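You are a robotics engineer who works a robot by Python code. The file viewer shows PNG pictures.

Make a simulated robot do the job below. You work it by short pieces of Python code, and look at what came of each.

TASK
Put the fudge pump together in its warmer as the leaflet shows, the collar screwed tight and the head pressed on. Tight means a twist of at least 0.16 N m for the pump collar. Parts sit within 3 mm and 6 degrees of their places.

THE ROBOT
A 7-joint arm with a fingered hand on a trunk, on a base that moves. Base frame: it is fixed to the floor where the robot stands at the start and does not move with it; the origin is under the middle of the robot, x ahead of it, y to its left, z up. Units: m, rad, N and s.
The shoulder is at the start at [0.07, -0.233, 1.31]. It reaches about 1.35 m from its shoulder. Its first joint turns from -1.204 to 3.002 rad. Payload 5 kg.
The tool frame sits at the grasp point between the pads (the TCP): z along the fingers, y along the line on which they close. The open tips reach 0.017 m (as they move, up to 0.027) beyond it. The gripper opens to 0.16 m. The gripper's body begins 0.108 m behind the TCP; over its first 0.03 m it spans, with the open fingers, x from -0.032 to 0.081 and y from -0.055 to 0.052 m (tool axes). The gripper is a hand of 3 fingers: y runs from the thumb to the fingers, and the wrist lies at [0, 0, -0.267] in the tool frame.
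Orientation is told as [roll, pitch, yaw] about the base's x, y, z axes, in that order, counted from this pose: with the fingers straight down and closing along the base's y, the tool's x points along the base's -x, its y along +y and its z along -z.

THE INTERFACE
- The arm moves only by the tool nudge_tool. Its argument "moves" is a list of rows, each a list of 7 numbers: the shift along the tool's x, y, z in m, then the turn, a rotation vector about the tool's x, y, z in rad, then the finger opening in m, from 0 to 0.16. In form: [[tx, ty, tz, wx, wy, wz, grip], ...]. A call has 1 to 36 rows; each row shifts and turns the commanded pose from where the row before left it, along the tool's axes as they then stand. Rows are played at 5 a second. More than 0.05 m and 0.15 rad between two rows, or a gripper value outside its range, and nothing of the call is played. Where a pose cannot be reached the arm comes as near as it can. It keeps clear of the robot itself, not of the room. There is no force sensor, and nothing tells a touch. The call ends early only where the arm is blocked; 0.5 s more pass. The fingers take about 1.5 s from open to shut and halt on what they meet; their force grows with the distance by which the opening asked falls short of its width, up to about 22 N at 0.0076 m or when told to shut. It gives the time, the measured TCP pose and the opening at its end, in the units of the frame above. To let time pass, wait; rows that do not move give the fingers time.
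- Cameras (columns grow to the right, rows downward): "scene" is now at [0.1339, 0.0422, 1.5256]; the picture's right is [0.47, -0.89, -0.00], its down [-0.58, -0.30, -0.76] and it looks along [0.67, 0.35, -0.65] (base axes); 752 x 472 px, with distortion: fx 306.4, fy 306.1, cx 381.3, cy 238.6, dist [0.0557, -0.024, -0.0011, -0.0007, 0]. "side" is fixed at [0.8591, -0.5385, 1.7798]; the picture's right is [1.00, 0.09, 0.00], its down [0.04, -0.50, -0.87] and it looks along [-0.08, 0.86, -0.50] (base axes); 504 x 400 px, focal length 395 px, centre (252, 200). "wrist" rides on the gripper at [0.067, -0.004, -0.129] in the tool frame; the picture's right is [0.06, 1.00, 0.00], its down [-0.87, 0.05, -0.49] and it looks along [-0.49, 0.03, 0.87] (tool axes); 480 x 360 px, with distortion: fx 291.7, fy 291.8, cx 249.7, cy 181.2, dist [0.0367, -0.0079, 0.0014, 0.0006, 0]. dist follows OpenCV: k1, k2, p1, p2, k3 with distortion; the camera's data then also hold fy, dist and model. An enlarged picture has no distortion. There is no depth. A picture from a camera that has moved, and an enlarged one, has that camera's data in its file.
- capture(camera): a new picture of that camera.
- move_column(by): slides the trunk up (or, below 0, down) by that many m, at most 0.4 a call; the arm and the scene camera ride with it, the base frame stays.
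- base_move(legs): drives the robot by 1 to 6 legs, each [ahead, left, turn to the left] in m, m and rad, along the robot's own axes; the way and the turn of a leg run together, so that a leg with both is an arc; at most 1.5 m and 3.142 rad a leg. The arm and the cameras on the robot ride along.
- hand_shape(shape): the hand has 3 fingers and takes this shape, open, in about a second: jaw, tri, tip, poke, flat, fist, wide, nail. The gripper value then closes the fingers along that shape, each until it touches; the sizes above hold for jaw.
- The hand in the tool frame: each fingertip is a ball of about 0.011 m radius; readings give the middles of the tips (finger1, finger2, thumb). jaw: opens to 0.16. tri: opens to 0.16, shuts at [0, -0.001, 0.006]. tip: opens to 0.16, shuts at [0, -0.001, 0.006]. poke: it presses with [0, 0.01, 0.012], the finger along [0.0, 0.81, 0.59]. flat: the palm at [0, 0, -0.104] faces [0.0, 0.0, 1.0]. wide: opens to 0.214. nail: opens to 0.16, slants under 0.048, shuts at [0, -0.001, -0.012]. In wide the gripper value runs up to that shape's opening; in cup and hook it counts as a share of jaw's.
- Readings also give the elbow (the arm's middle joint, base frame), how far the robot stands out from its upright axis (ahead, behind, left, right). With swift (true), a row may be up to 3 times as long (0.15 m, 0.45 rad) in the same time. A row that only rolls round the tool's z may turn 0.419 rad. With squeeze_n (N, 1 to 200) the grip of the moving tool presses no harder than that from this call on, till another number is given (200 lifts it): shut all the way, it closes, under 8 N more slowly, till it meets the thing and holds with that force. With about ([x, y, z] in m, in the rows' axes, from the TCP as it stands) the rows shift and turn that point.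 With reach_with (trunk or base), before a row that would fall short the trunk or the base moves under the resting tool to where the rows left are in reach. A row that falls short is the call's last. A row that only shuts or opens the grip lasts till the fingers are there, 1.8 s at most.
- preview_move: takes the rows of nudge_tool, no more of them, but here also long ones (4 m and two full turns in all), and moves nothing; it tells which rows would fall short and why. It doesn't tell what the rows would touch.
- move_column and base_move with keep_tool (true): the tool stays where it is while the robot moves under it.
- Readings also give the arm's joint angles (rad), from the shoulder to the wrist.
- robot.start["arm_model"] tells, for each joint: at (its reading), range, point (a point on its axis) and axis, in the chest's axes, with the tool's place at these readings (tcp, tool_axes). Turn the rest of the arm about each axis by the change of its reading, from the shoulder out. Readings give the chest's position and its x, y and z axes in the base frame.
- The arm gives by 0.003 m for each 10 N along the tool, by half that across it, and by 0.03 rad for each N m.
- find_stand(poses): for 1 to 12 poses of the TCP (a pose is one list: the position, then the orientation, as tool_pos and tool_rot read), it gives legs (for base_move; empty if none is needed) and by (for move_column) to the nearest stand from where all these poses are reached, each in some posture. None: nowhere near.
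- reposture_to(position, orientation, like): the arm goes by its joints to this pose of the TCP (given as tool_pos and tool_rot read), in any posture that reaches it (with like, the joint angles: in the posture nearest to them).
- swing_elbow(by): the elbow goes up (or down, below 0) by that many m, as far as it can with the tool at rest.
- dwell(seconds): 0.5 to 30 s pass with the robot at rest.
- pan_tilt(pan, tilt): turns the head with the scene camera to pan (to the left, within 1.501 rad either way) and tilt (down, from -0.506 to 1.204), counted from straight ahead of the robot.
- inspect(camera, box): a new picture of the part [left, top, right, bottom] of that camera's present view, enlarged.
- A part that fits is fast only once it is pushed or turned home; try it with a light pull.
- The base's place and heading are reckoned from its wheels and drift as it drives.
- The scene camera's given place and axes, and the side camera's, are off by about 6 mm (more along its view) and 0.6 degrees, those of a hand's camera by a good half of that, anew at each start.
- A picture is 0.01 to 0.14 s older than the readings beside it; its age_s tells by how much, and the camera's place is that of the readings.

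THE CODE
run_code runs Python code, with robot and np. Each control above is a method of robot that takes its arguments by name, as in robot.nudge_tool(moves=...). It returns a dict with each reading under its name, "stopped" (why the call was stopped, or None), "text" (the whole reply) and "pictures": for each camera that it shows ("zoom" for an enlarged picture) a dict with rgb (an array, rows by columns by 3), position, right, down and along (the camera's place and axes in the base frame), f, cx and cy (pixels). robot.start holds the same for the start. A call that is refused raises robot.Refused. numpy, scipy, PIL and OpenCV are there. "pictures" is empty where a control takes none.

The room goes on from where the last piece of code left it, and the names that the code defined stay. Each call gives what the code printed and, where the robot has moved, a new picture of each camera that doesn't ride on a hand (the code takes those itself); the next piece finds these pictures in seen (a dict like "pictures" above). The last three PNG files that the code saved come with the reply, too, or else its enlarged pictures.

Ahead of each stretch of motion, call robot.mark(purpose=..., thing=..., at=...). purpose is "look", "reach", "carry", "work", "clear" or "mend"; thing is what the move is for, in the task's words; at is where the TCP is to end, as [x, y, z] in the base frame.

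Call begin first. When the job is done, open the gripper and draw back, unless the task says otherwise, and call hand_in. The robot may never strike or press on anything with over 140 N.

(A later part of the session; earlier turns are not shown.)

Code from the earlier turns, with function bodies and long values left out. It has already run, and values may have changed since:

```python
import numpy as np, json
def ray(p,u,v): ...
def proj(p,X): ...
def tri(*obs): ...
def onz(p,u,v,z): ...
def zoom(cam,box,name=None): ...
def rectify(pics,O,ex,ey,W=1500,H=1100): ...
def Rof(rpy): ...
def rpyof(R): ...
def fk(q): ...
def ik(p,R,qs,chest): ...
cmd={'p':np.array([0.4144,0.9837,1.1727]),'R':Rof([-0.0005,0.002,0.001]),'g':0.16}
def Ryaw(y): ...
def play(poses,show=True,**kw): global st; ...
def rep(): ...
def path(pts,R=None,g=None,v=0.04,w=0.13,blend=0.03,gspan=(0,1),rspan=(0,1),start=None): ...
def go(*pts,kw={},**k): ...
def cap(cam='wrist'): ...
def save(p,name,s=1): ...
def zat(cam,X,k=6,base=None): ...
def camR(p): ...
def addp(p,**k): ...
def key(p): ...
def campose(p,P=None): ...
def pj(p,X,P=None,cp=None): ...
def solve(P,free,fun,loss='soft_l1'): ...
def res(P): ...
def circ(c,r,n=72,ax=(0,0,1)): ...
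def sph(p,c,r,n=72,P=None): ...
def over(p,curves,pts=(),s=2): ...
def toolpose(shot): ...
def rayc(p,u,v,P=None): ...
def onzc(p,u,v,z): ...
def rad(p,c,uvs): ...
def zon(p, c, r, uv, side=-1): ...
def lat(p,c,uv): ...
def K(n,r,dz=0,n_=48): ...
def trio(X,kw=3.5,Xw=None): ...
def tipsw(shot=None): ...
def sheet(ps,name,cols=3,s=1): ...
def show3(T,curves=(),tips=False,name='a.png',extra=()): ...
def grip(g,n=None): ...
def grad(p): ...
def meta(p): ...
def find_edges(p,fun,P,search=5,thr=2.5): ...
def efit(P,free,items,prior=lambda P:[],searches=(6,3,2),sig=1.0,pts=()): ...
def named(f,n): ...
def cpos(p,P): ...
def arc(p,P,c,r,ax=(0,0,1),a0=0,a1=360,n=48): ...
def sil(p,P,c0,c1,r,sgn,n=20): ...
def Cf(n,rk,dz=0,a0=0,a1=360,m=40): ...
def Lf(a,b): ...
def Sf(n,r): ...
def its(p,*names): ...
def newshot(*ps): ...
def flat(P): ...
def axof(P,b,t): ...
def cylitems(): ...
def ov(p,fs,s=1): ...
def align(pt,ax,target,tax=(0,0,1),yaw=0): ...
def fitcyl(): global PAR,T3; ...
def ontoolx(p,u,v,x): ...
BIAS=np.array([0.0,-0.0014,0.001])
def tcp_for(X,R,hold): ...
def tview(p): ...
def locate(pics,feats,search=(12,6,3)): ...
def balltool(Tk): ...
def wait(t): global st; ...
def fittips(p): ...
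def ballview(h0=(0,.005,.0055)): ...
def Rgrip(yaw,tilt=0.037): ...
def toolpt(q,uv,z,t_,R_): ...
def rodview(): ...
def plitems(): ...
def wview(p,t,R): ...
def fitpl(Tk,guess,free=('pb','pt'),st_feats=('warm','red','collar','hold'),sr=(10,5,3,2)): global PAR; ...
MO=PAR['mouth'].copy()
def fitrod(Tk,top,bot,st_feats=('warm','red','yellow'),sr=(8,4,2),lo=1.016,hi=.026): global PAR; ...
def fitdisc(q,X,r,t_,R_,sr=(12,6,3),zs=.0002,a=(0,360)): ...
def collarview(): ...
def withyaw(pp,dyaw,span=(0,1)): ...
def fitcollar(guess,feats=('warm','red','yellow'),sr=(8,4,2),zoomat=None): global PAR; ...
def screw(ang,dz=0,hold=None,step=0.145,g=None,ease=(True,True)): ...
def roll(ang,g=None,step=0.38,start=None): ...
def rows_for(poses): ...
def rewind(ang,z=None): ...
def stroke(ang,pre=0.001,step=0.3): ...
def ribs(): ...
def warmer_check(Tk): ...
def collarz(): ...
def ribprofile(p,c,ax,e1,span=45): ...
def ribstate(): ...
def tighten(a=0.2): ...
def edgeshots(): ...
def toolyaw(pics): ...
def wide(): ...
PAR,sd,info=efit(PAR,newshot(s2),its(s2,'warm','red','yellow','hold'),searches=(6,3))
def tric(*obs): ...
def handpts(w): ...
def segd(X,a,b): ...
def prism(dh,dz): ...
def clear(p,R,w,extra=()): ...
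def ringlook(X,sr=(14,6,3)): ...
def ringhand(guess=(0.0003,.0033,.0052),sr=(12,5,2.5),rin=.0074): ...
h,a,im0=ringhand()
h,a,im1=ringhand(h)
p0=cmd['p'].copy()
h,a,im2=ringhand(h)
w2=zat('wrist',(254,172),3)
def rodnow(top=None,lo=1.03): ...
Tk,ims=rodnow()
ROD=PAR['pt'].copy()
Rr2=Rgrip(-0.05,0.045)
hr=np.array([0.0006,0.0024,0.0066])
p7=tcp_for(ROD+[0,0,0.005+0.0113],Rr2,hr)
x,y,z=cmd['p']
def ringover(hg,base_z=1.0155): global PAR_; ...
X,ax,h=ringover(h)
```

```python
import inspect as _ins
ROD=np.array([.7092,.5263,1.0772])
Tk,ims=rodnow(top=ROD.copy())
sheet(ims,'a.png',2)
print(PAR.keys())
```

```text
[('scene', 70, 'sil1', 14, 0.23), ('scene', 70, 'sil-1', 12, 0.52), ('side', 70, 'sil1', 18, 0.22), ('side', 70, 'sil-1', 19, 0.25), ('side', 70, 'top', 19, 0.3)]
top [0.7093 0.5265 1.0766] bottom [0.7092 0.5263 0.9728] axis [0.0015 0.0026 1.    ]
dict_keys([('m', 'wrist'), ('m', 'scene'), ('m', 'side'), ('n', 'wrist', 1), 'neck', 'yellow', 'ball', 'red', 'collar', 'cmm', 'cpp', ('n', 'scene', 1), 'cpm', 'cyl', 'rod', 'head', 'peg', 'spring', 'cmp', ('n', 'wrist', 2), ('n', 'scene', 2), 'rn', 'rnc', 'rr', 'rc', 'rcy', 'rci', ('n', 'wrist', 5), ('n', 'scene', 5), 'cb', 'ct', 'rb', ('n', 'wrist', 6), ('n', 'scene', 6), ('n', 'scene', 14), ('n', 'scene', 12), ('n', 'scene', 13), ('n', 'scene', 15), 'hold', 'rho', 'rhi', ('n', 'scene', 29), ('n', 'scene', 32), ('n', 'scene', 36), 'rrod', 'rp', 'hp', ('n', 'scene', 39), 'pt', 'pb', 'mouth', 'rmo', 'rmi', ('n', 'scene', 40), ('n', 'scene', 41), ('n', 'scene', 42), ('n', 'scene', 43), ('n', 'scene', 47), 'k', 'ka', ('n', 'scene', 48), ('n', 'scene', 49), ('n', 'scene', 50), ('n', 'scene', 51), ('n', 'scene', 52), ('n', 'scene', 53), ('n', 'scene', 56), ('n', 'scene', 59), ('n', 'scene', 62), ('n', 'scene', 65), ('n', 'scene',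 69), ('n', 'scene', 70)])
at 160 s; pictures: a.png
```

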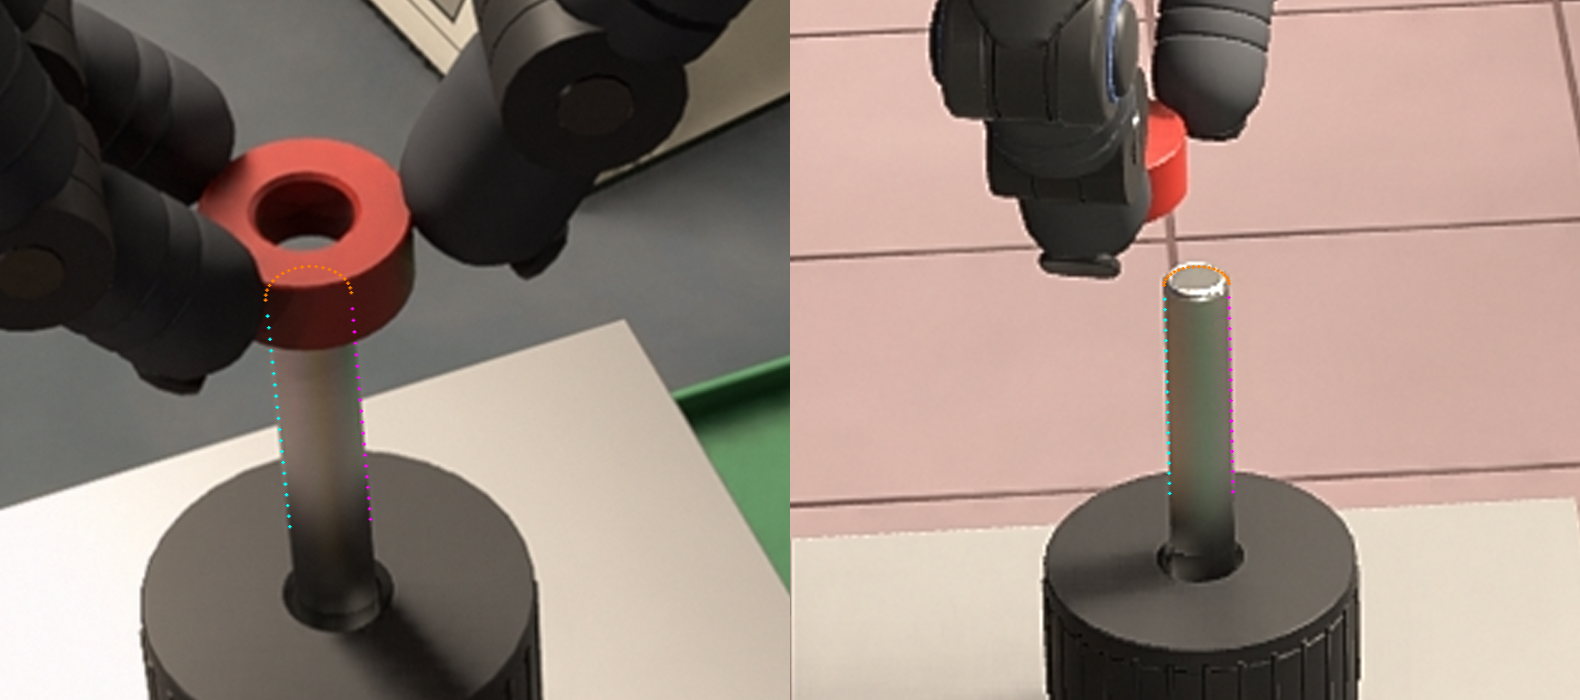

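```python
ROD=np.array([.7093,.5265,1.0772])
go([0.7097,0.5249,1.0990],v=0.012)
X,ax,hr=ringover((0.0007,0.0028,0.0075))
print(X,ax)
```

```text
t 161.4 pos [0.7083, 0.5247, 1.0996] err mm [-1.4 -0.2  0.6] rot [0.046, 0.002, -0.045] rerr [0.0011 0.002  0.005 ] w 0.0191
  tips [[0.0153, 0.0201, 0.0069], [-0.0154, 0.0202, 0.0057], [-0.0007, -0.0215, 0.0056]] q [2.182, 0.546, -1.967, 2.225, -1.161, 0.363, 1.707] elbow [0.6079, 0.1083, 1.5863]
ring top in tool [0.7144 2.8007 7.432 ] axis in room [-0.0081 -0.0107  1.0005] [0.0048 0.0072] [(33, 0.36), (23, 0.22), (36, 0.2), (21, 0.23)]
tool minus cmd [-0.8842 -1.9782  0.6706] [(55, 0.62), (28, 0.24)]
ring bottom minus rod top (wrist) mm [-0.9496 -0.2934  3.8731]
[0.7083 0.5261 1.0924] [-0.0081 -0.0107  0.9999]
at 161 s; pictures: scene, side, a.png
```

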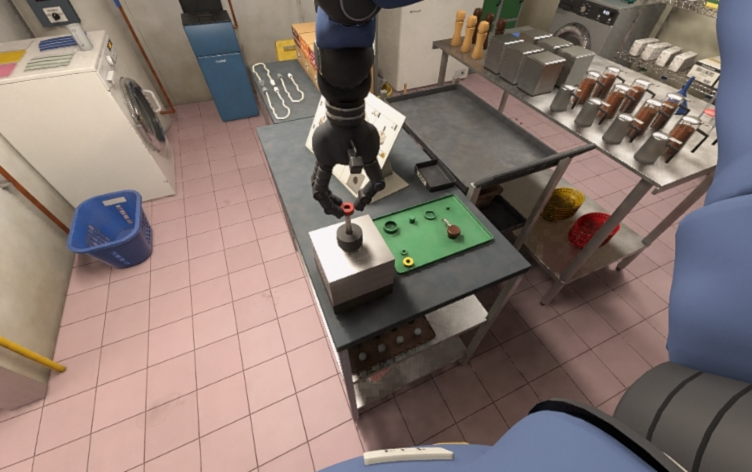

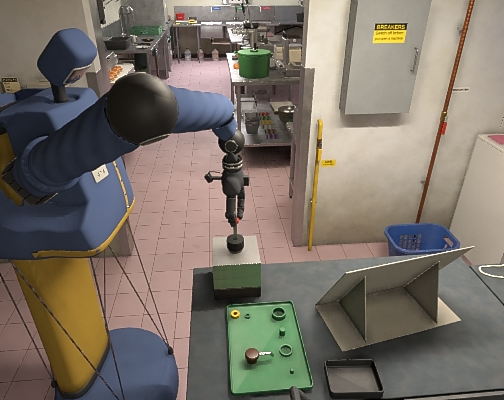

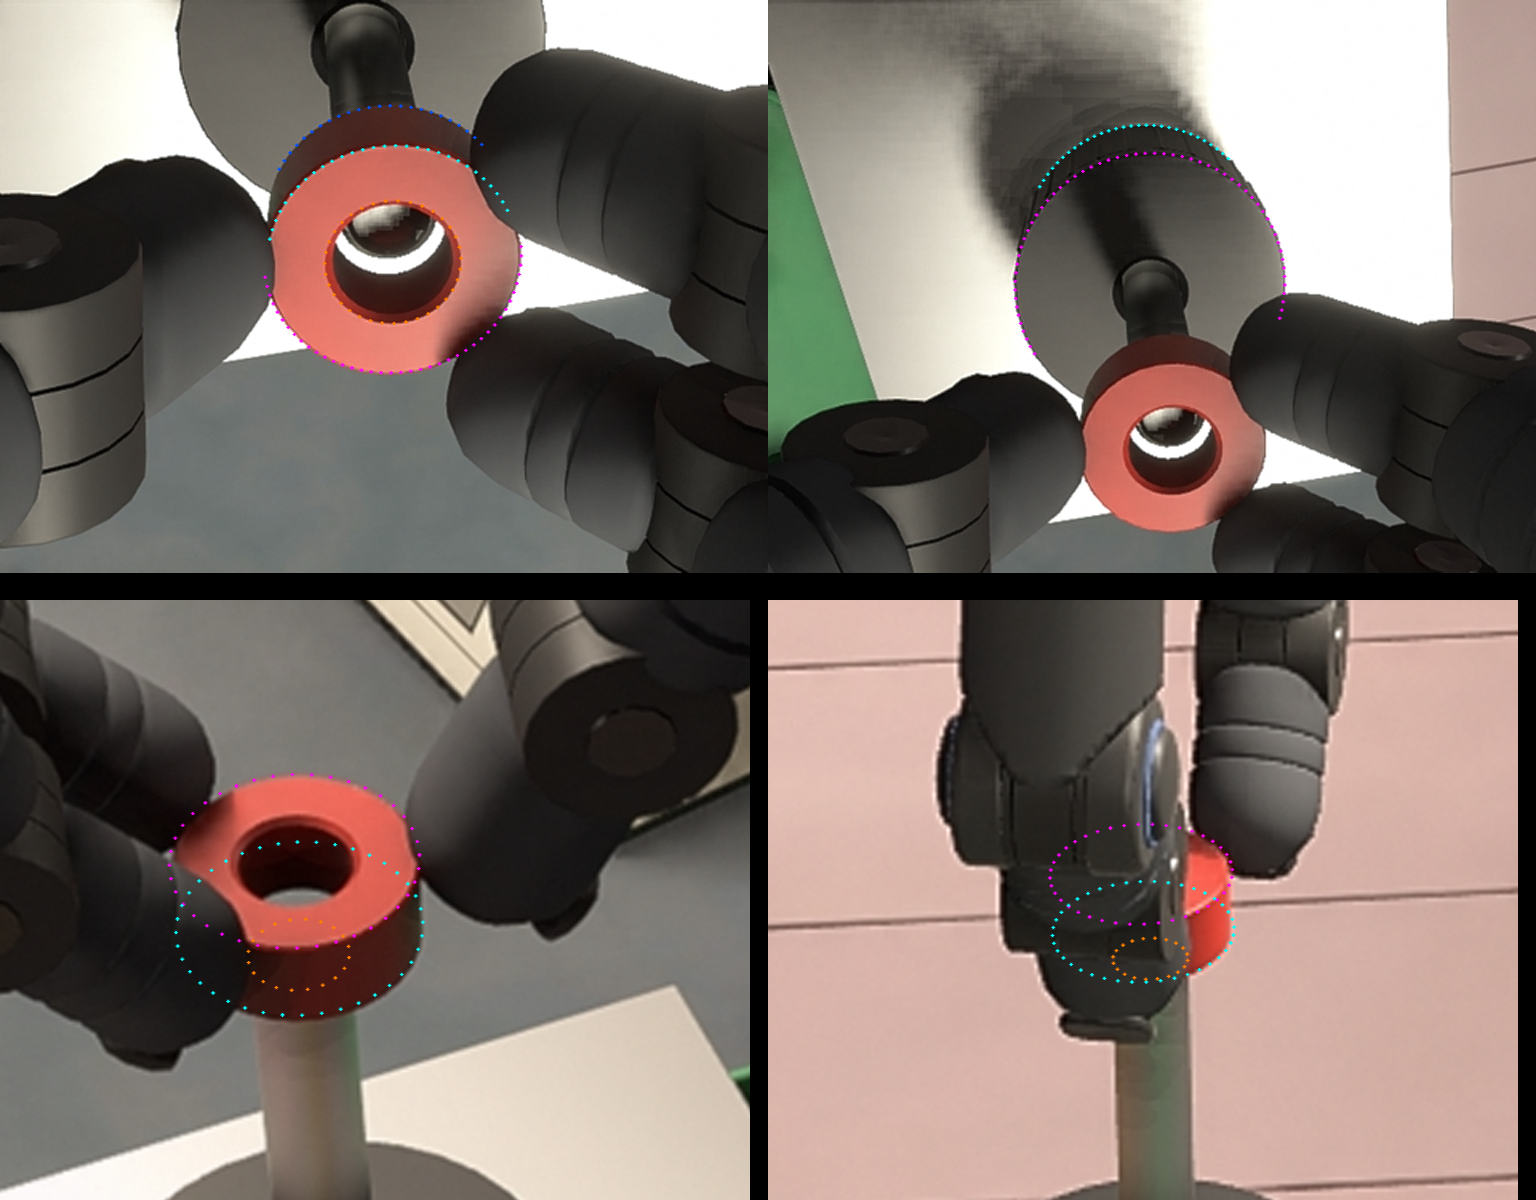

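```python
robot.mark(purpose='carry',thing='red ring',at=[0.7104,0.5251,1.034])
p0=cmd['p'].copy()
play([(p0+d,cmd['R'],cmd['g']) for d in np.array([[.0008,.0001,-.0007],[.0008,.0002,-.002],[.0008,.0002,-.004],[.0008,.0002,-.007],[.0008,.0002,-.010],[.0008,.0002,-.012]])])
X,ax,hr=ringover(hr)
print(X,ax)
```

```text
t 162.9 pos [0.7098, 0.5253, 1.0886] err mm [-0.7  0.2  1.6] rot [0.046, 0.0, -0.045] rerr [ 0.001 -0.     0.005] w 0.0191
  tips [[0.0153, 0.0201, 0.0069], [-0.0154, 0.0202, 0.0057], [-0.0007, -0.0215, 0.0056]] q [2.164, 0.543, -1.972, 2.225, -1.157, 0.342, 1.707] elbow [0.6115, 0.1112, 1.5759]
ring top in tool [0.6987 2.8035 7.4925] axis in room [-0.0066 -0.0105  1.0005] [0.0049 0.0072] [(34, 0.27), (23, 0.24), (36, 0.24), (20, 0.2)]
tool minus cmd [-0.0029 -1.7777  0.6811] [(53, 0.42), (27, 0.15)]
ring bottom minus rod top (wrist) mm [ 0.7303  0.1092 -8.1769]
[0.71   0.5265 1.0803] [-0.0066 -0.0105  0.9999]
at 163 s; pictures: scene, side, a.png
```

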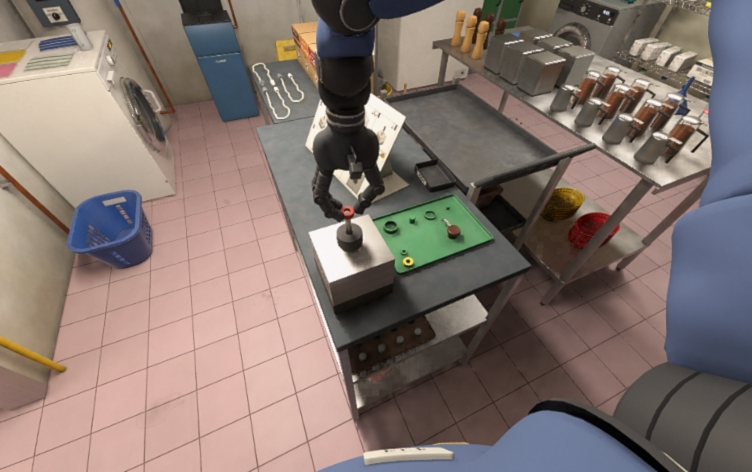

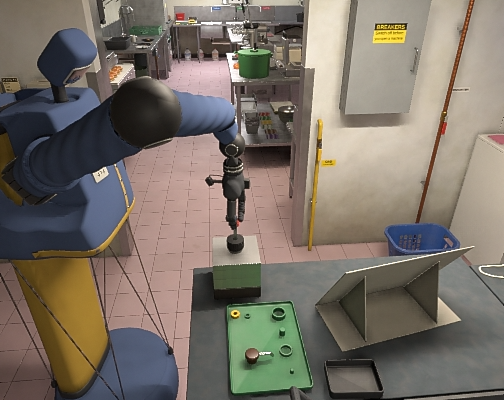

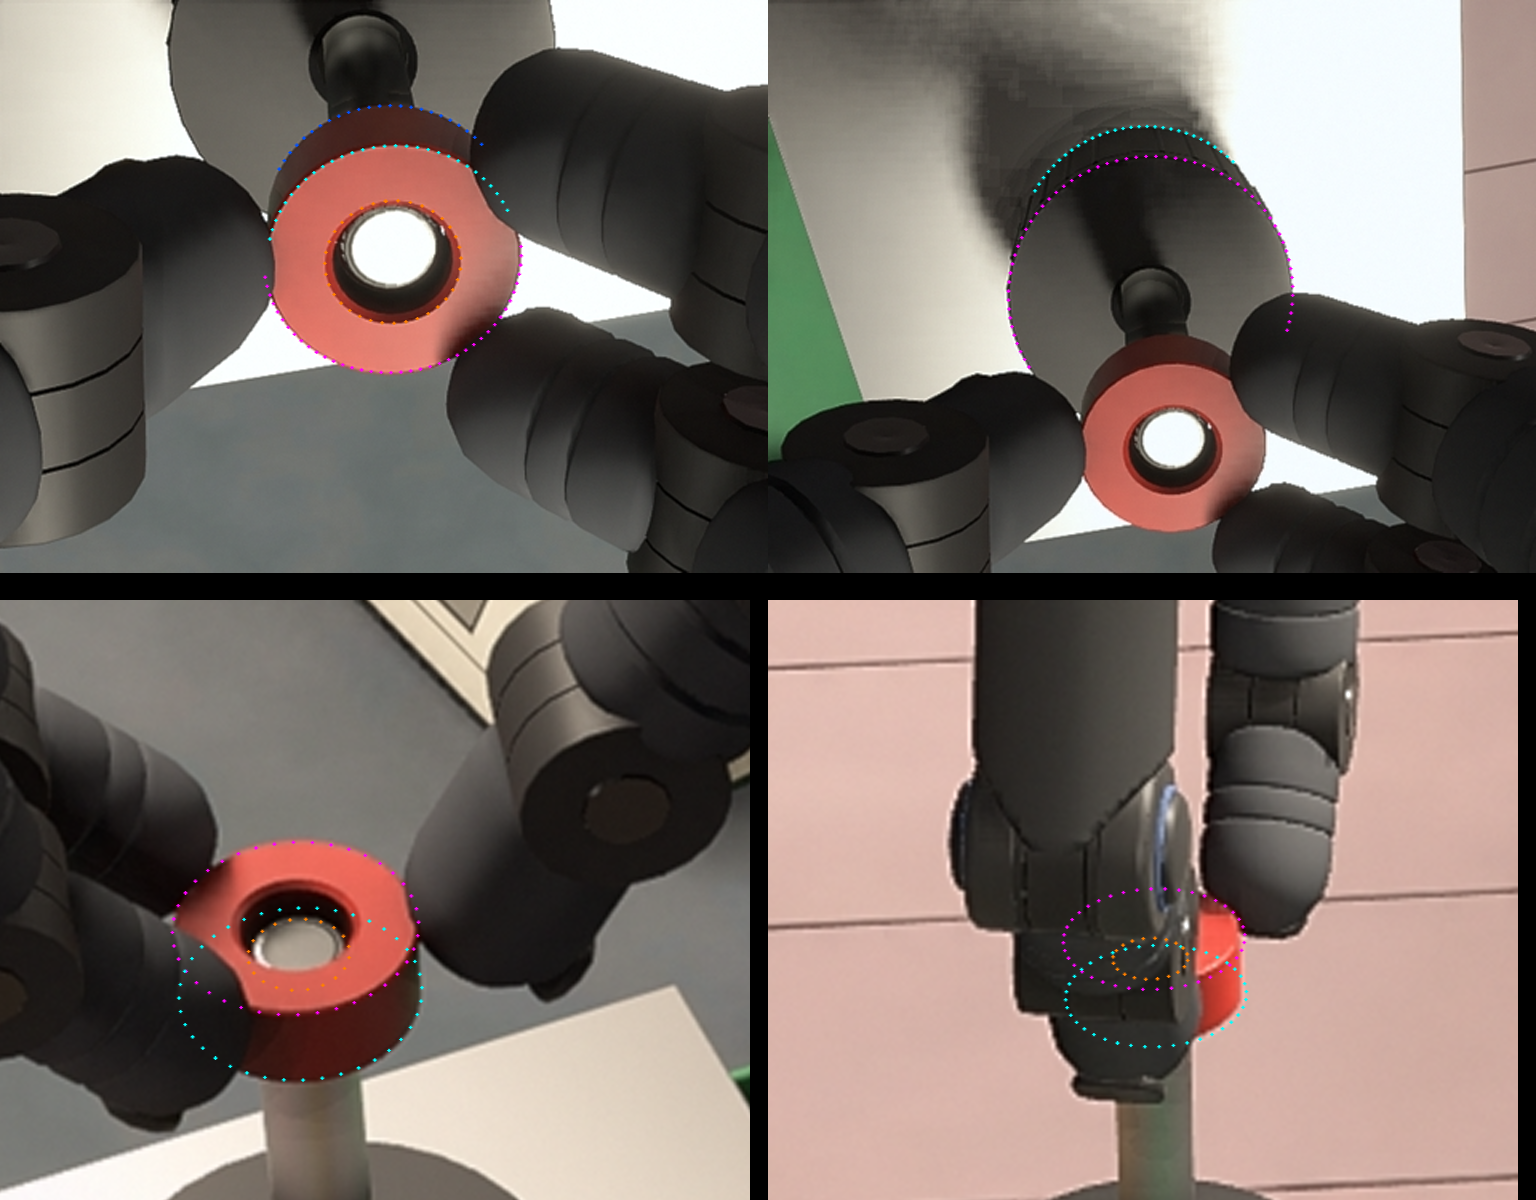

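```python
go([0.7100,0.5250,1.0342],v=0.010)
X,ax,hr=ringover(hr)
print(X,ax)
```

```text
t 164.8 pos [0.7104, 0.5236, 1.0361] err mm [ 0.4 -1.4  1.9] rot [0.046, 0.0, -0.045] rerr [ 0.001 -0.     0.005] w 0.0191
  tips [[0.0153, 0.0201, 0.0069], [-0.0154, 0.0202, 0.0057], [-0.0007, -0.0215, 0.0056]] q [2.093, 0.532, -2.011, 2.231, -1.129, 0.246, 1.709] elbow [0.6355, 0.1135, 1.5457]
ring top in tool [0.3708 2.8329 8.4258] axis in room [-0.005  -0.0051  1.0008] [0.0054 0.0076] [(24, 0.59), (21, 0.21), (23, 0.31), (21, 0.26)]
tool minus cmd [ 0.5173 -2.3496  0.6004] [(33, 0.92), (28, 0.17)]
ring bottom minus rod top (wrist) mm [  1.0641  -0.5686 -61.9891]
[0.7103 0.5259 1.0265] [-0.005  -0.0051  1.    ]
at 165 s; pictures: scene, side, a.png
```

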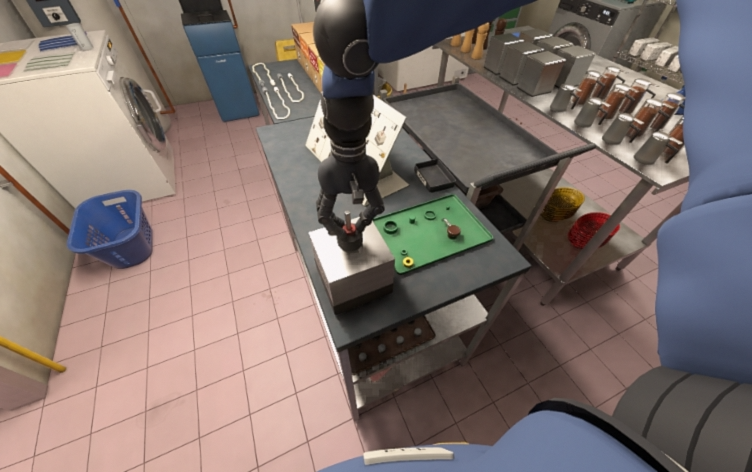

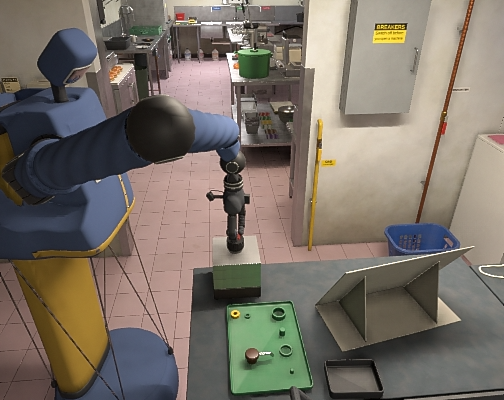

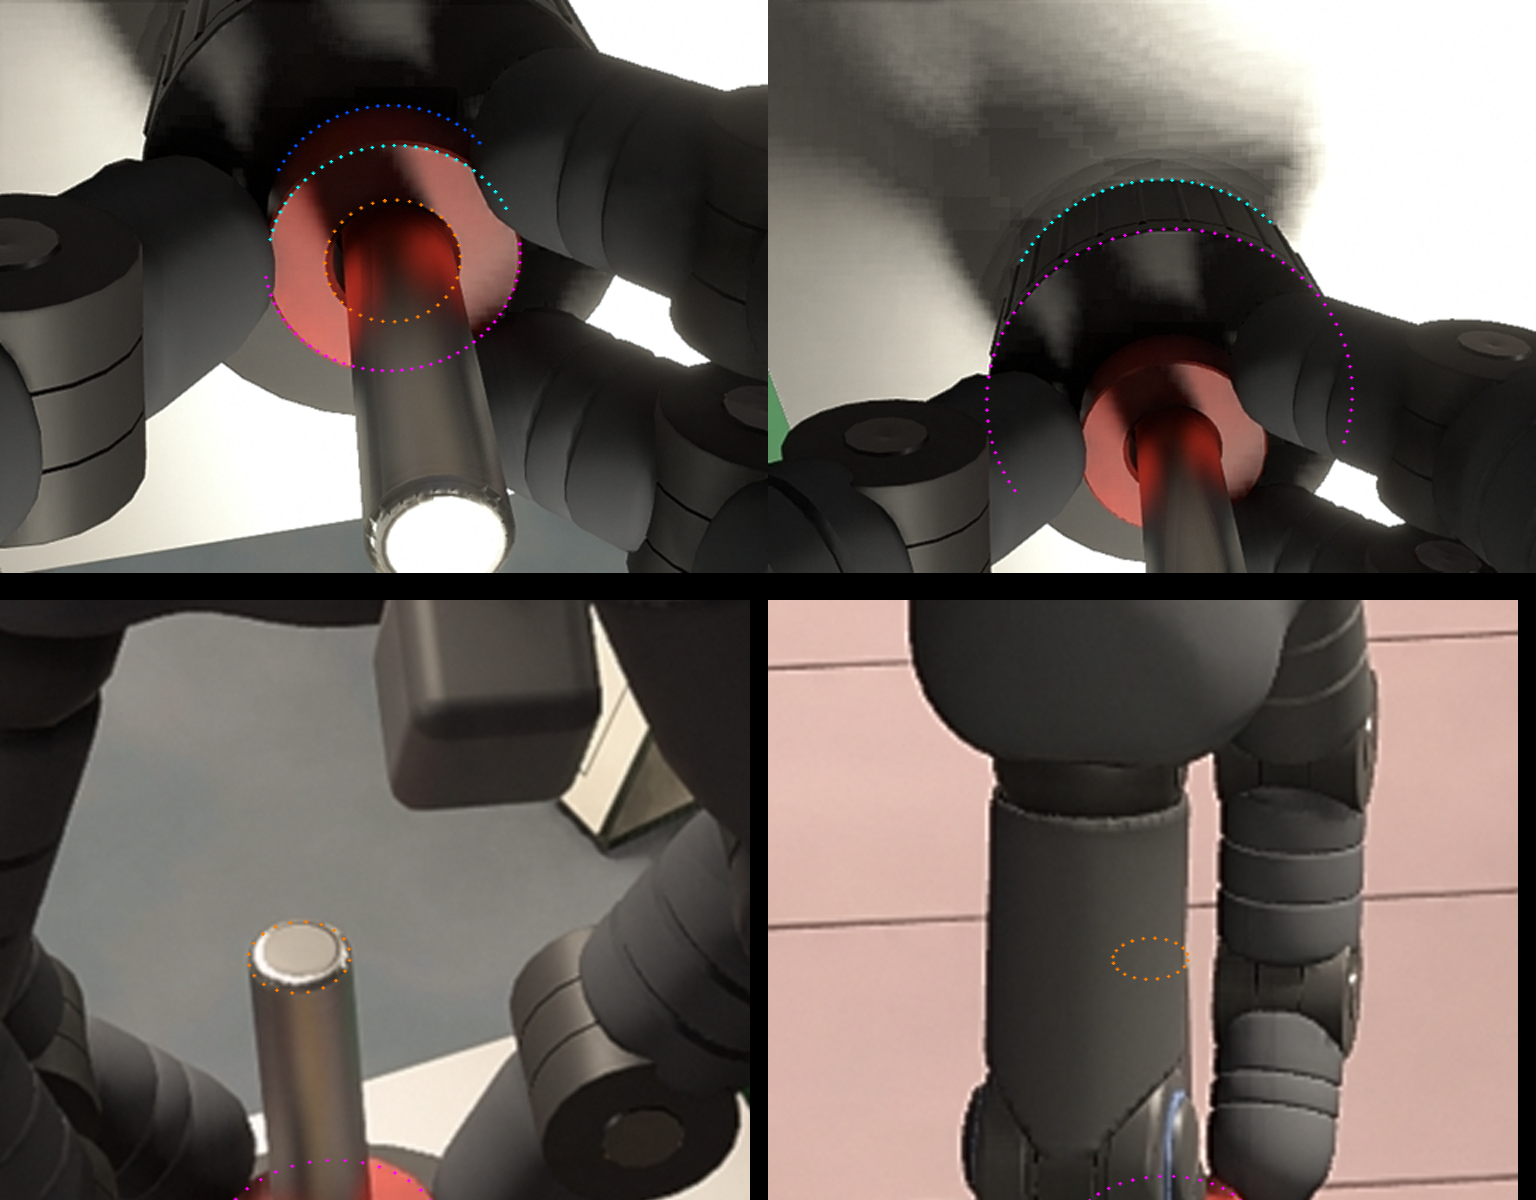

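```python
Ry=Rgrip(-0.05,0.03)
py=tcp_for([0.7249,0.3689,0.8362],Ry,[0.0003,0.0032,0.0075])
print(py)
ex=[('collar',(.709,.5262),.029,1.0155),('rod',(.7093,.5265),.006,1.0775)]
p0=cmd['p'].copy()
pts=[[p0[0],p0[1],1.125],[0.720,0.385,1.125],[py[0],py[1],0.99],[py[0],py[1],py[2]+0.020]]
pp=path(pts,R=Ry,g=0.030,v=0.035,blend=0.035,start=(p0,cmd['R'],0.031))
for p,R,g in pp:
    c=clear(p+BIAS,R,g,ex);print(np.round(p,3),{k:c[k] for k in('warmer','collar','rod','rimx','rimy','cup')})
print(clear(py+BIAS,Ry,0.030,ex))
```

```text
[0.725  0.3669 0.8426]
[0.71  0.525 1.044] {'warmer': 58.0, 'collar': 12.3, 'rod': 11.5, 'rimx': 215.6, 'rimy': 211.6, 'cup': 233.6}
[0.71  0.525 1.068] {'warmer': 81.5, 'collar': 35.8, 'rod': 11.4, 'rimx': 237.2, 'rimy': 233.6, 'cup': 253.9}
[0.71  0.524 1.101] {'warmer': 115.1, 'collar': 69.4, 'rod': 18.3, 'rimx': 268.2, 'rimy': 265.1, 'cup': 283.1}
[0.712 0.502 1.124] {'warmer': 137.6, 'collar': 93.9, 'rod': 32.2, 'rimx': 283.6, 'rimy': 281.3, 'cup': 295.7}
[0.714 0.468 1.125] {'warmer': 139.0, 'collar': 95.2, 'rod': 41.0, 'rimx': 278.9, 'rimy': 277.4, 'cup': 287.6}
[0.716 0.435 1.125] {'warmer': 140.7, 'collar': 101.3, 'rod': 62.9, 'rimx': 276.8, 'rimy': 276.1, 'cup': 281.9}
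[0.719 0.402 1.122] {'warmer': 138.6, 'collar': 113.4, 'rod': 84.5, 'rimx': 273.4, 'rimy': 275.0, 'cup': 276.4}
[0.721 0.382 1.097] {'warmer': 118.2, 'collar': 107.7, 'rod': 89.8, 'rimx': 248.4, 'rimy': 249.8, 'cup': 251.6}
[0.722 0.377 1.064] {'warmer': 89.0, 'collar': 88.1, 'rod': 84.4, 'rimx': 215.3, 'rimy': 216.6, 'cup': 218.9}
[0.724 0.372 1.03 ] {'warmer': 63.4, 'collar': 75.1, 'rod': 81.3, 'rimx': 182.2, 'rimy': 183.5, 'cup': 186.1}
[0.725 0.369 0.997] {'warmer': 42.5, 'collar': 68.6, 'rod': 84.7, 'rimx': 149.0, 'rimy': 150.4, 'cup': 152.6}
[0.725 0.367 0.963] {'warmer': 25.1, 'collar': 63.0, 'rod': 86.3, 'rimx': 115.7, 'rimy': 117.2, 'cup': 119.2}
[0.725 0.367 0.93 ] {'warmer': 15.3, 'collar': 63.1, 'rod': 86.3, 'rimx': 82.5, 'rimy': 83.9, 'cup': 86.2}
[0.725 0.367 0.896] {'warmer': 12.3, 'collar': 63.0, 'rod': 86.3, 'rimx': 49.7, 'rimy': 51.0, 'cup': 54.0}
[0.725 0.367 0.873] {'warmer': 12.3, 'collar': 63.0, 'rod': 86.3, 'rimx': 27.5, 'rimy': 28.7, 'cup': 32.7}
[0.725 0.367 0.863] {'warmer': 12.3, 'collar': 63.0, 'rod': 86.3, 'rimx': 18.4, 'rimy': 19.7, 'cup': 24.4}
{'rimx': 3.6, 'rimy': 4.7, 'warmer': 12.3, 'cup': 12.9, 'hold': 89.3, 'speg': 133.1, 'phold': 151.1, 'peg': 208.0, 'collar': 63.0, 'rod': 86.3}
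at 165 s; pictures: none, as the robot has not moved
```

```python
robot.mark(purpose='clear',thing='red ring',at=[float(p0[0]),float(p0[1]),1.125])
grip(0.031)
robot.mark(purpose='reach',thing='yellow ring',at=[float(v) for v in py])
play(pp)
h,im,w=ringlook(np.array([0.7249,0.3689,0.8362]))
s=zat('scene',np.array([.709,.526,1.03]),6);d=zat('side',np.array([.709,.526,1.03]),6)
import PIL.Image as _I
sheet([im,over(s,[],s=2),over(d,[],s=2)],'a.png',2)
```

```text
t 165.8 pos [0.7104, 0.5236, 1.0361] err mm [ 0.4 -1.4  1.9] rot [0.046, 0.0, -0.045] rerr [ 0.001 -0.     0.005] w 0.0298
  tips [[0.0144, 0.0252, 0.0066], [-0.0154, 0.0243, 0.006], [-0.0009, -0.0263, 0.0051]] q [2.093, 0.532, -2.011, 2.232, -1.129, 0.246, 1.709] elbow [0.6355, 0.1135, 1.5457]
t 169.7 pos [0.7238, 0.3669, 0.8631] err mm [-1.2  0.   0.5] rot [0.029, 0.003, -0.052] rerr [-0.0008  0.003  -0.002 ] w 0.0303
  tips [[0.0144, 0.0252, 0.0066], [-0.0152, 0.026, 0.0063], [-0.0006, -0.0272, 0.0059]] q [1.861, 0.78, -2.176, 2.175, -1.103, -0.047, 1.375] elbow [0.6032, -0.0063, 1.4096]
expected [ 0.3     2.6001 27.491 ] seen [-1.7621  3.0745 30.2924] [('tool', 0, 'm', 48, 0.32), ('tool', 0, 'm', 48, 1.64)]
at 170 s; pictures: scene, side, a.png
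```

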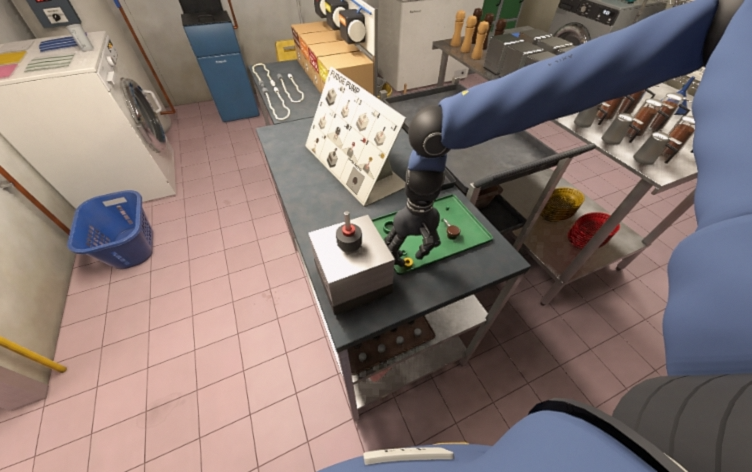

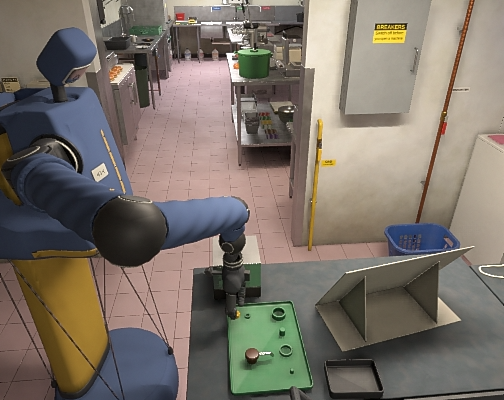

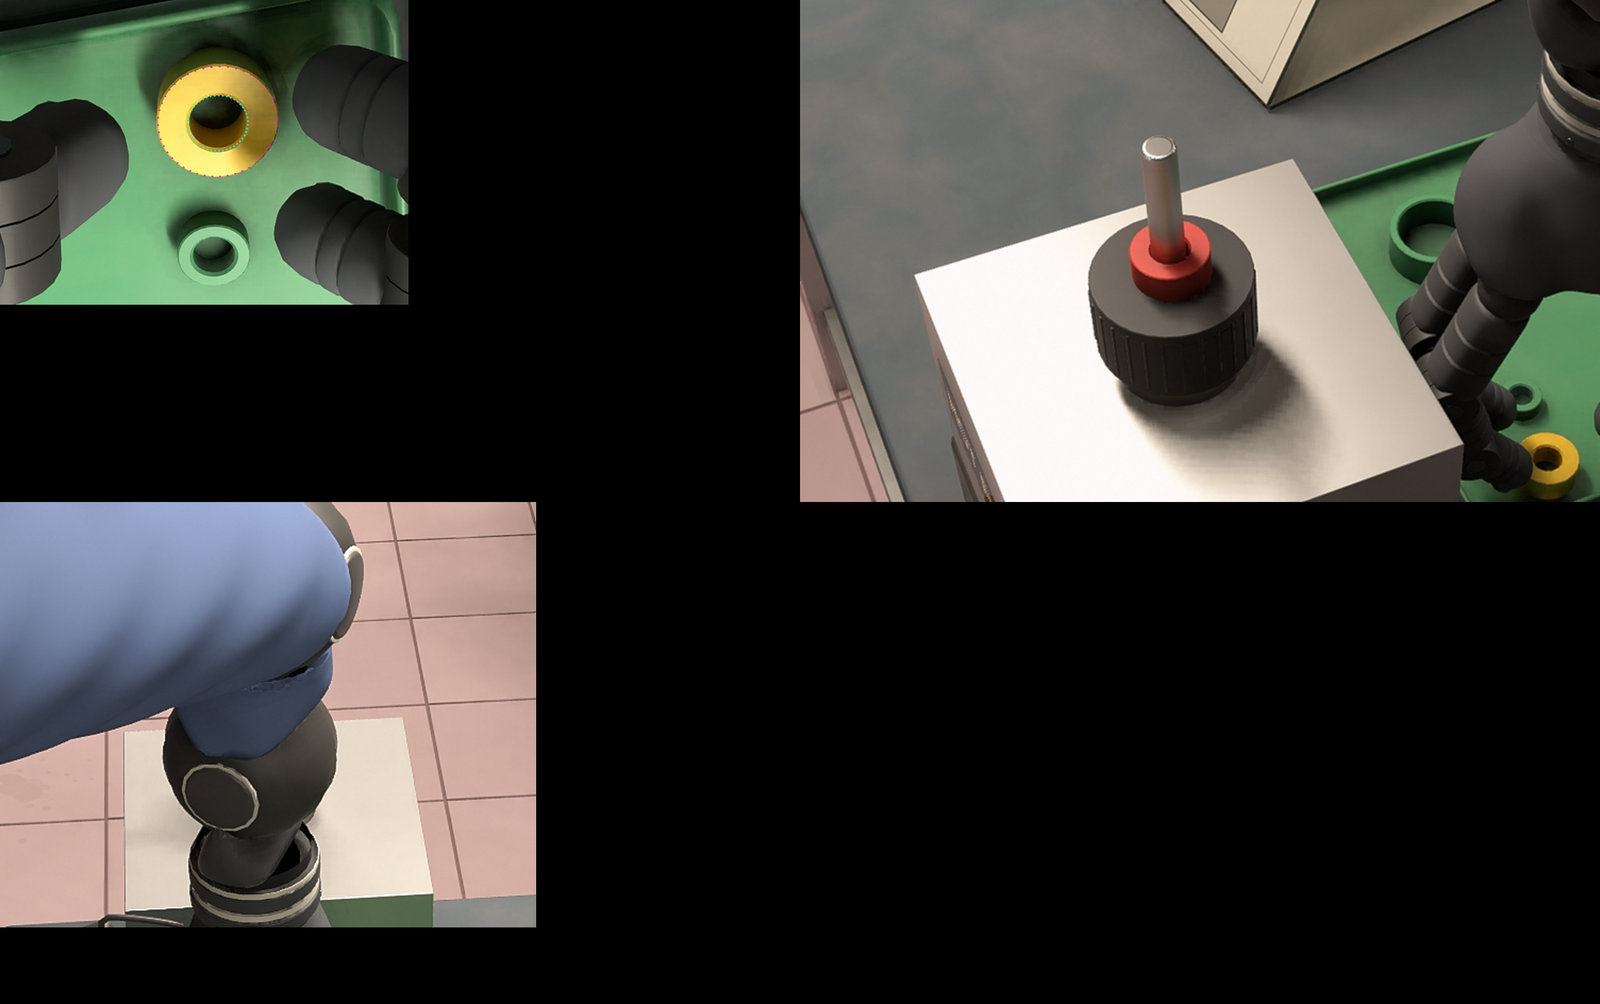

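```python
pg=py+[0.0005,0.0003,-0.0008]
go(pg,v=0.008)
grip(0.019,2.5)
robot.mark(purpose='carry',thing='yellow ring',at=[0.710,0.525,1.0455])
go(pg+[0,0,0.020],v=0.010)
hy,ay,im=ringhand((0.0005,.003,.0072))
sheet([im],'a.png',1)
```

```text
t 171.1 pos [0.7249, 0.367, 0.844] err mm [-0.6 -0.2  2.2] rot [0.028, 0.002, -0.054] rerr [-0.0019  0.0021 -0.004 ] w 0.0304
  tips [[0.0144, 0.0252, 0.0066], [-0.0152, 0.026, 0.0063], [-0.0006, -0.0272, 0.0059]] q [1.827, 0.773, -2.182, 2.159, -1.091, -0.073, 1.365] elbow [0.6089, -0.0002, 1.3997]
t 171.9 pos [0.7241, 0.3664, 0.8423] err mm [-1.4 -0.8  0.5] rot [0.028, 0.004, -0.054] rerr [-0.0018  0.0041 -0.004 ] w 0.0214
  tips [[0.0147, 0.0199, 0.0057], [-0.0154, 0.0205, 0.0067], [0.0, -0.0211, 0.0043]] q [1.826, 0.773, -2.182, 2.157, -1.089, -0.073, 1.363] elbow [0.609, -0.0009, 1.3953]
t 173.1 pos [0.7248, 0.367, 0.8628] err mm [-0.7 -0.2  1. ] rot [0.028, 0.003, -0.053] rerr [-0.0018  0.0031 -0.003 ] w 0.0207
  tips [[0.0147, 0.0199, 0.0057], [-0.0154, 0.0205, 0.0067], [0.0006, -0.0211, 0.0037]] q [1.852, 0.782, -2.164, 2.173, -1.112, -0.047, 1.374] elbow [0.6028, -0.0053, 1.4067]
ring top in tool [-0.5297  3.0651  6.8877] axis in room [0.0132 0.0138 1.0009] [0.0048 0.0072] [(32, 0.37), (22, 0.16), (36, 0.12), (22, 0.28)]
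at 173 s; pictures: scene, side, a.png
```

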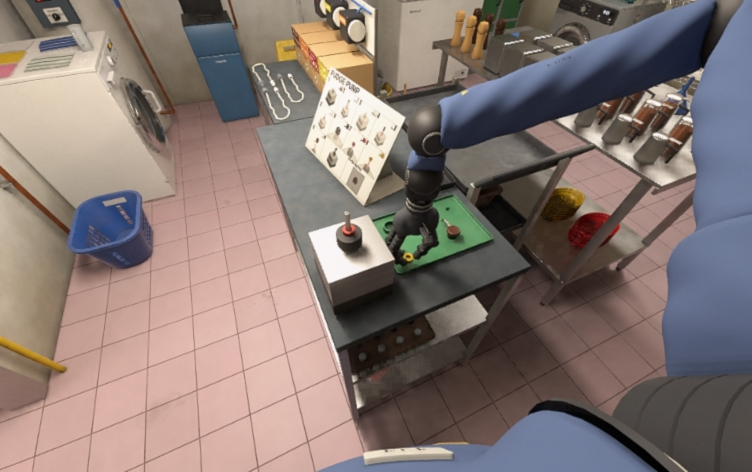

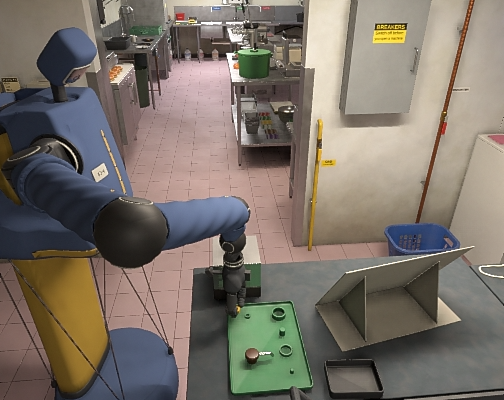

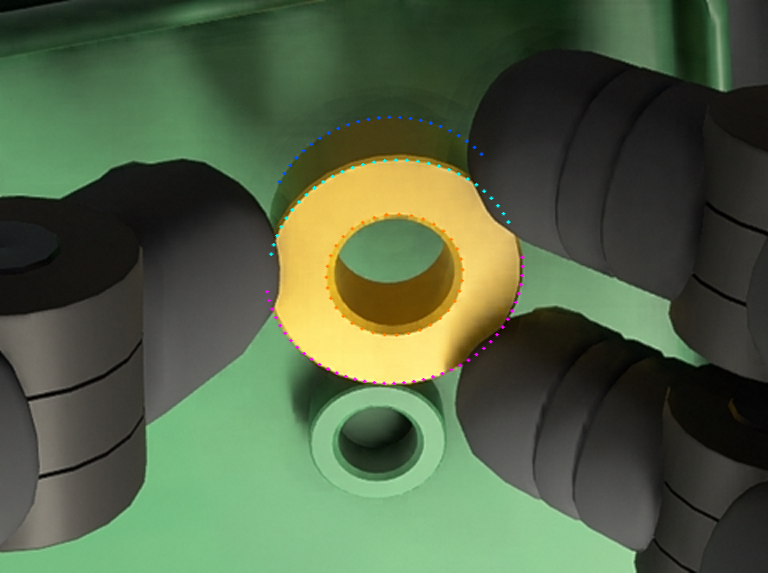

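```python
Rc=Rgrip(-0.05,0.042)
hb=hy+np.array([0,0,0.0113])
ph=ROD+[0,0,0.0042]-Rc@hy+[0,0,0.0113]-np.array([-0.0002,-0.0018,0.0007])
print(ph)
p0=cmd['p'].copy()
pts=[[p0[0],p0[1],0.99],[0.720,0.385,1.125],[ph[0],ph[1],1.125],ph]
pp=path(pts,R=Rc,v=0.032,blend=0.035)
for p,R,g in pp[-8:]:
    c=clear(p+BIAS,R,g,ex);print(np.round(p,4),{k:c[k] for k in('warmer','collar','rod')})
# slow the last bit
pp=path([[p0[0],p0[1],0.99],[0.720,0.385,1.125],[ph[0],ph[1],1.125],ph+[0,0,.004]],R=Rc,v=0.032,blend=0.035)+[(ph+[0,0,.001],Rc,cmd['g']),(ph,Rc,cmd['g'])]
play(pp)
X,ax,hy=ringover(hy)
print(X,ax)
```

```text
[0.7088 0.525  1.0988]
[0.7217 0.3796 1.0844] {'warmer': 108.9, 'collar': 104.2, 'rod': 92.3}
[0.7199 0.3902 1.1139] {'warmer': 133.6, 'collar': 117.8, 'rod': 94.3}
[0.7173 0.419  1.125 ] {'warmer': 140.6, 'collar': 109.9, 'rod': 77.9}
[0.7147 0.4508 1.125 ] {'warmer': 140.2, 'collar': 98.2, 'rod': 55.8}
[0.7122 0.4826 1.125 ] {'warmer': 139.1, 'collar': 94.8, 'rod': 37.4}
[0.7097 0.5144 1.1249] {'warmer': 138.9, 'collar': 93.3, 'rod': 33.8}
[0.7088 0.525  1.1083] {'warmer': 122.4, 'collar': 76.7, 'rod': 20.1}
[0.7088 0.525  1.0988] {'warmer': 112.8, 'collar': 67.1, 'rod': 12.8}
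t 176.9 pos [0.7088, 0.5261, 1.0997] err mm [-0.   1.1  0.9] rot [0.041, 0.002, -0.052] rerr [-0.0009  0.002  -0.002 ] w 0.021
  tips [[0.0155, 0.0194, 0.0062], [-0.0154, 0.0205, 0.0067], [0.0006, -0.0211, 0.0037]] q [2.18, 0.539, -1.963, 2.222, -1.166, 0.367, 1.716] elbow [0.6084, 0.1118, 1.5821]
ring top in tool [-0.5991  2.9506  6.8004] axis in room [ 0.0065 -0.0079  1.0006] [0.0049 0.0072] [(31, 0.25), (22, 0.19), (35, 0.19), (21, 0.29)]
tool minus cmd [-0.1358 -0.8044  0.6552] [(55, 0.65), (29, 0.29)]
ring bottom minus rod top (wrist) mm [0.0538 0.963  4.2382]
[0.7094 0.5274 1.0927] [ 0.0065 -0.0079  0.9999]
at 177 s; pictures: scene, side, a.png
```

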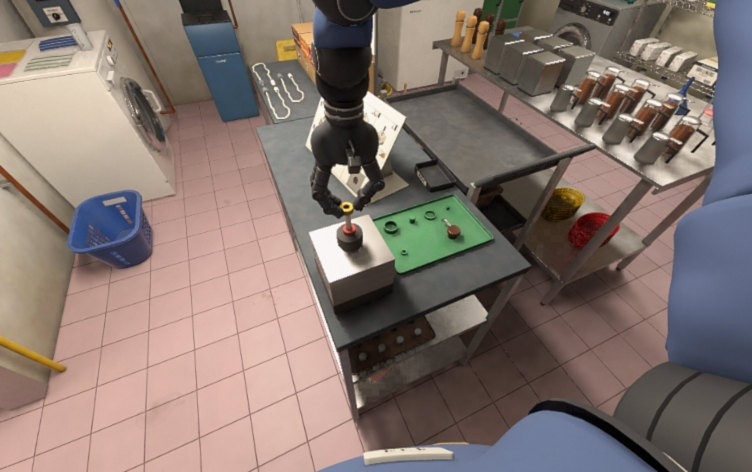

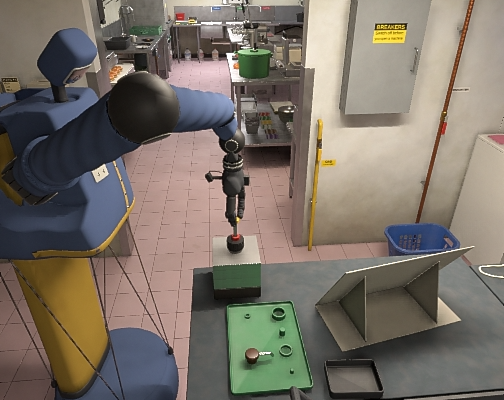

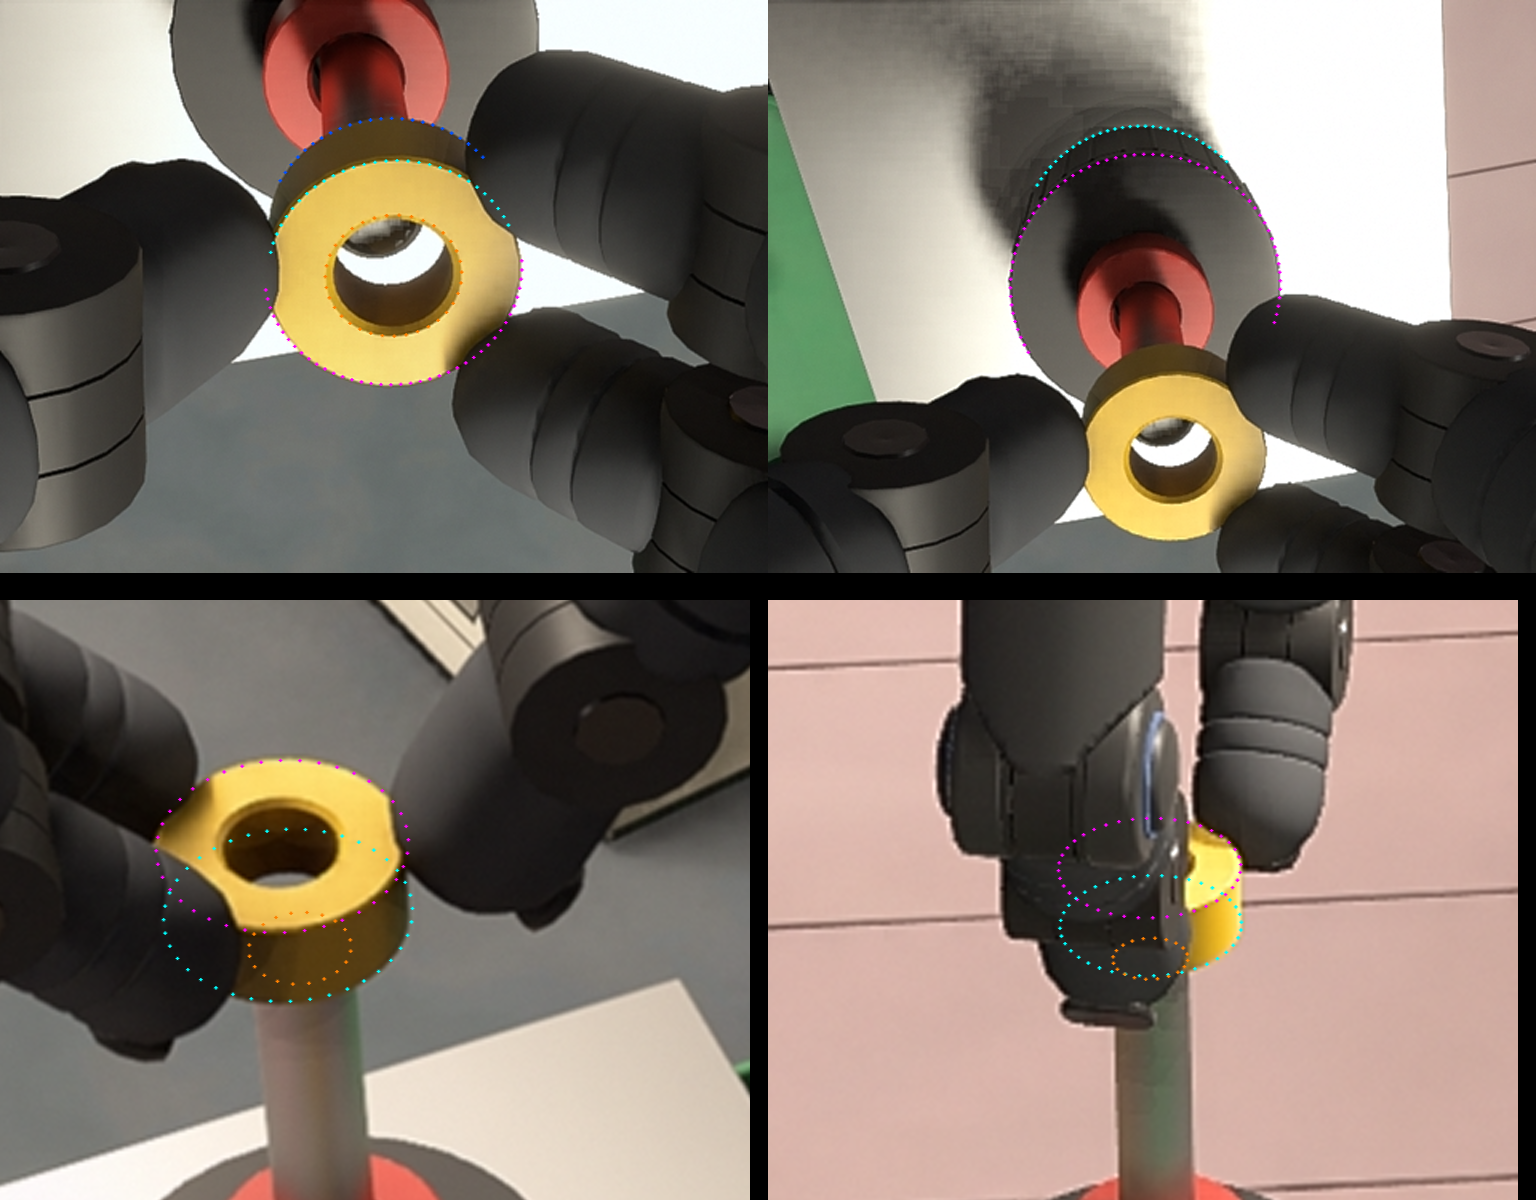

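```python
p0=cmd['p'].copy()
play([(p0+d,cmd['R'],cmd['g']) for d in np.array([[0,-.0010,-.0007],[-.0001,-.0011,-.002],[-.0001,-.0011,-.004],[-.0001,-.0010,-.007],[-.0001,-.0009,-.010],[-.0001,-.0009,-.012]])])
X,ax,hy=ringover(hy)
print(X,ax)
```

```text
t 178.6 pos [0.7069, 0.5237, 1.0873] err mm [-1.8 -0.4  0.5] rot [0.042, 0.004, -0.053] rerr [ 0.0002  0.004  -0.003 ] w 0.021
  tips [[0.0155, 0.0194, 0.0062], [-0.0154, 0.0205, 0.0067], [0.0006, -0.0211, 0.0037]] q [2.161, 0.543, -1.97, 2.229, -1.162, 0.344, 1.717] elbow [0.6155, 0.1109, 1.5778]
ring top in tool [-0.6513  2.9587  6.8276] axis in room [ 0.0078 -0.0097  1.0005] [0.0051 0.0074] [(30, 0.3), (22, 0.31), (36, 0.23), (18, 0.15)]
tool minus cmd [-0.8242 -2.3255  0.4941] [(51, 0.53), (28, 0.35)]
ring bottom minus rod top (wrist) mm [-0.6961 -1.4306 -7.9493]
[0.7087 0.525  1.0805] [ 0.0078 -0.0097  0.9999]
at 179 s; pictures: scene, side, a.png
```

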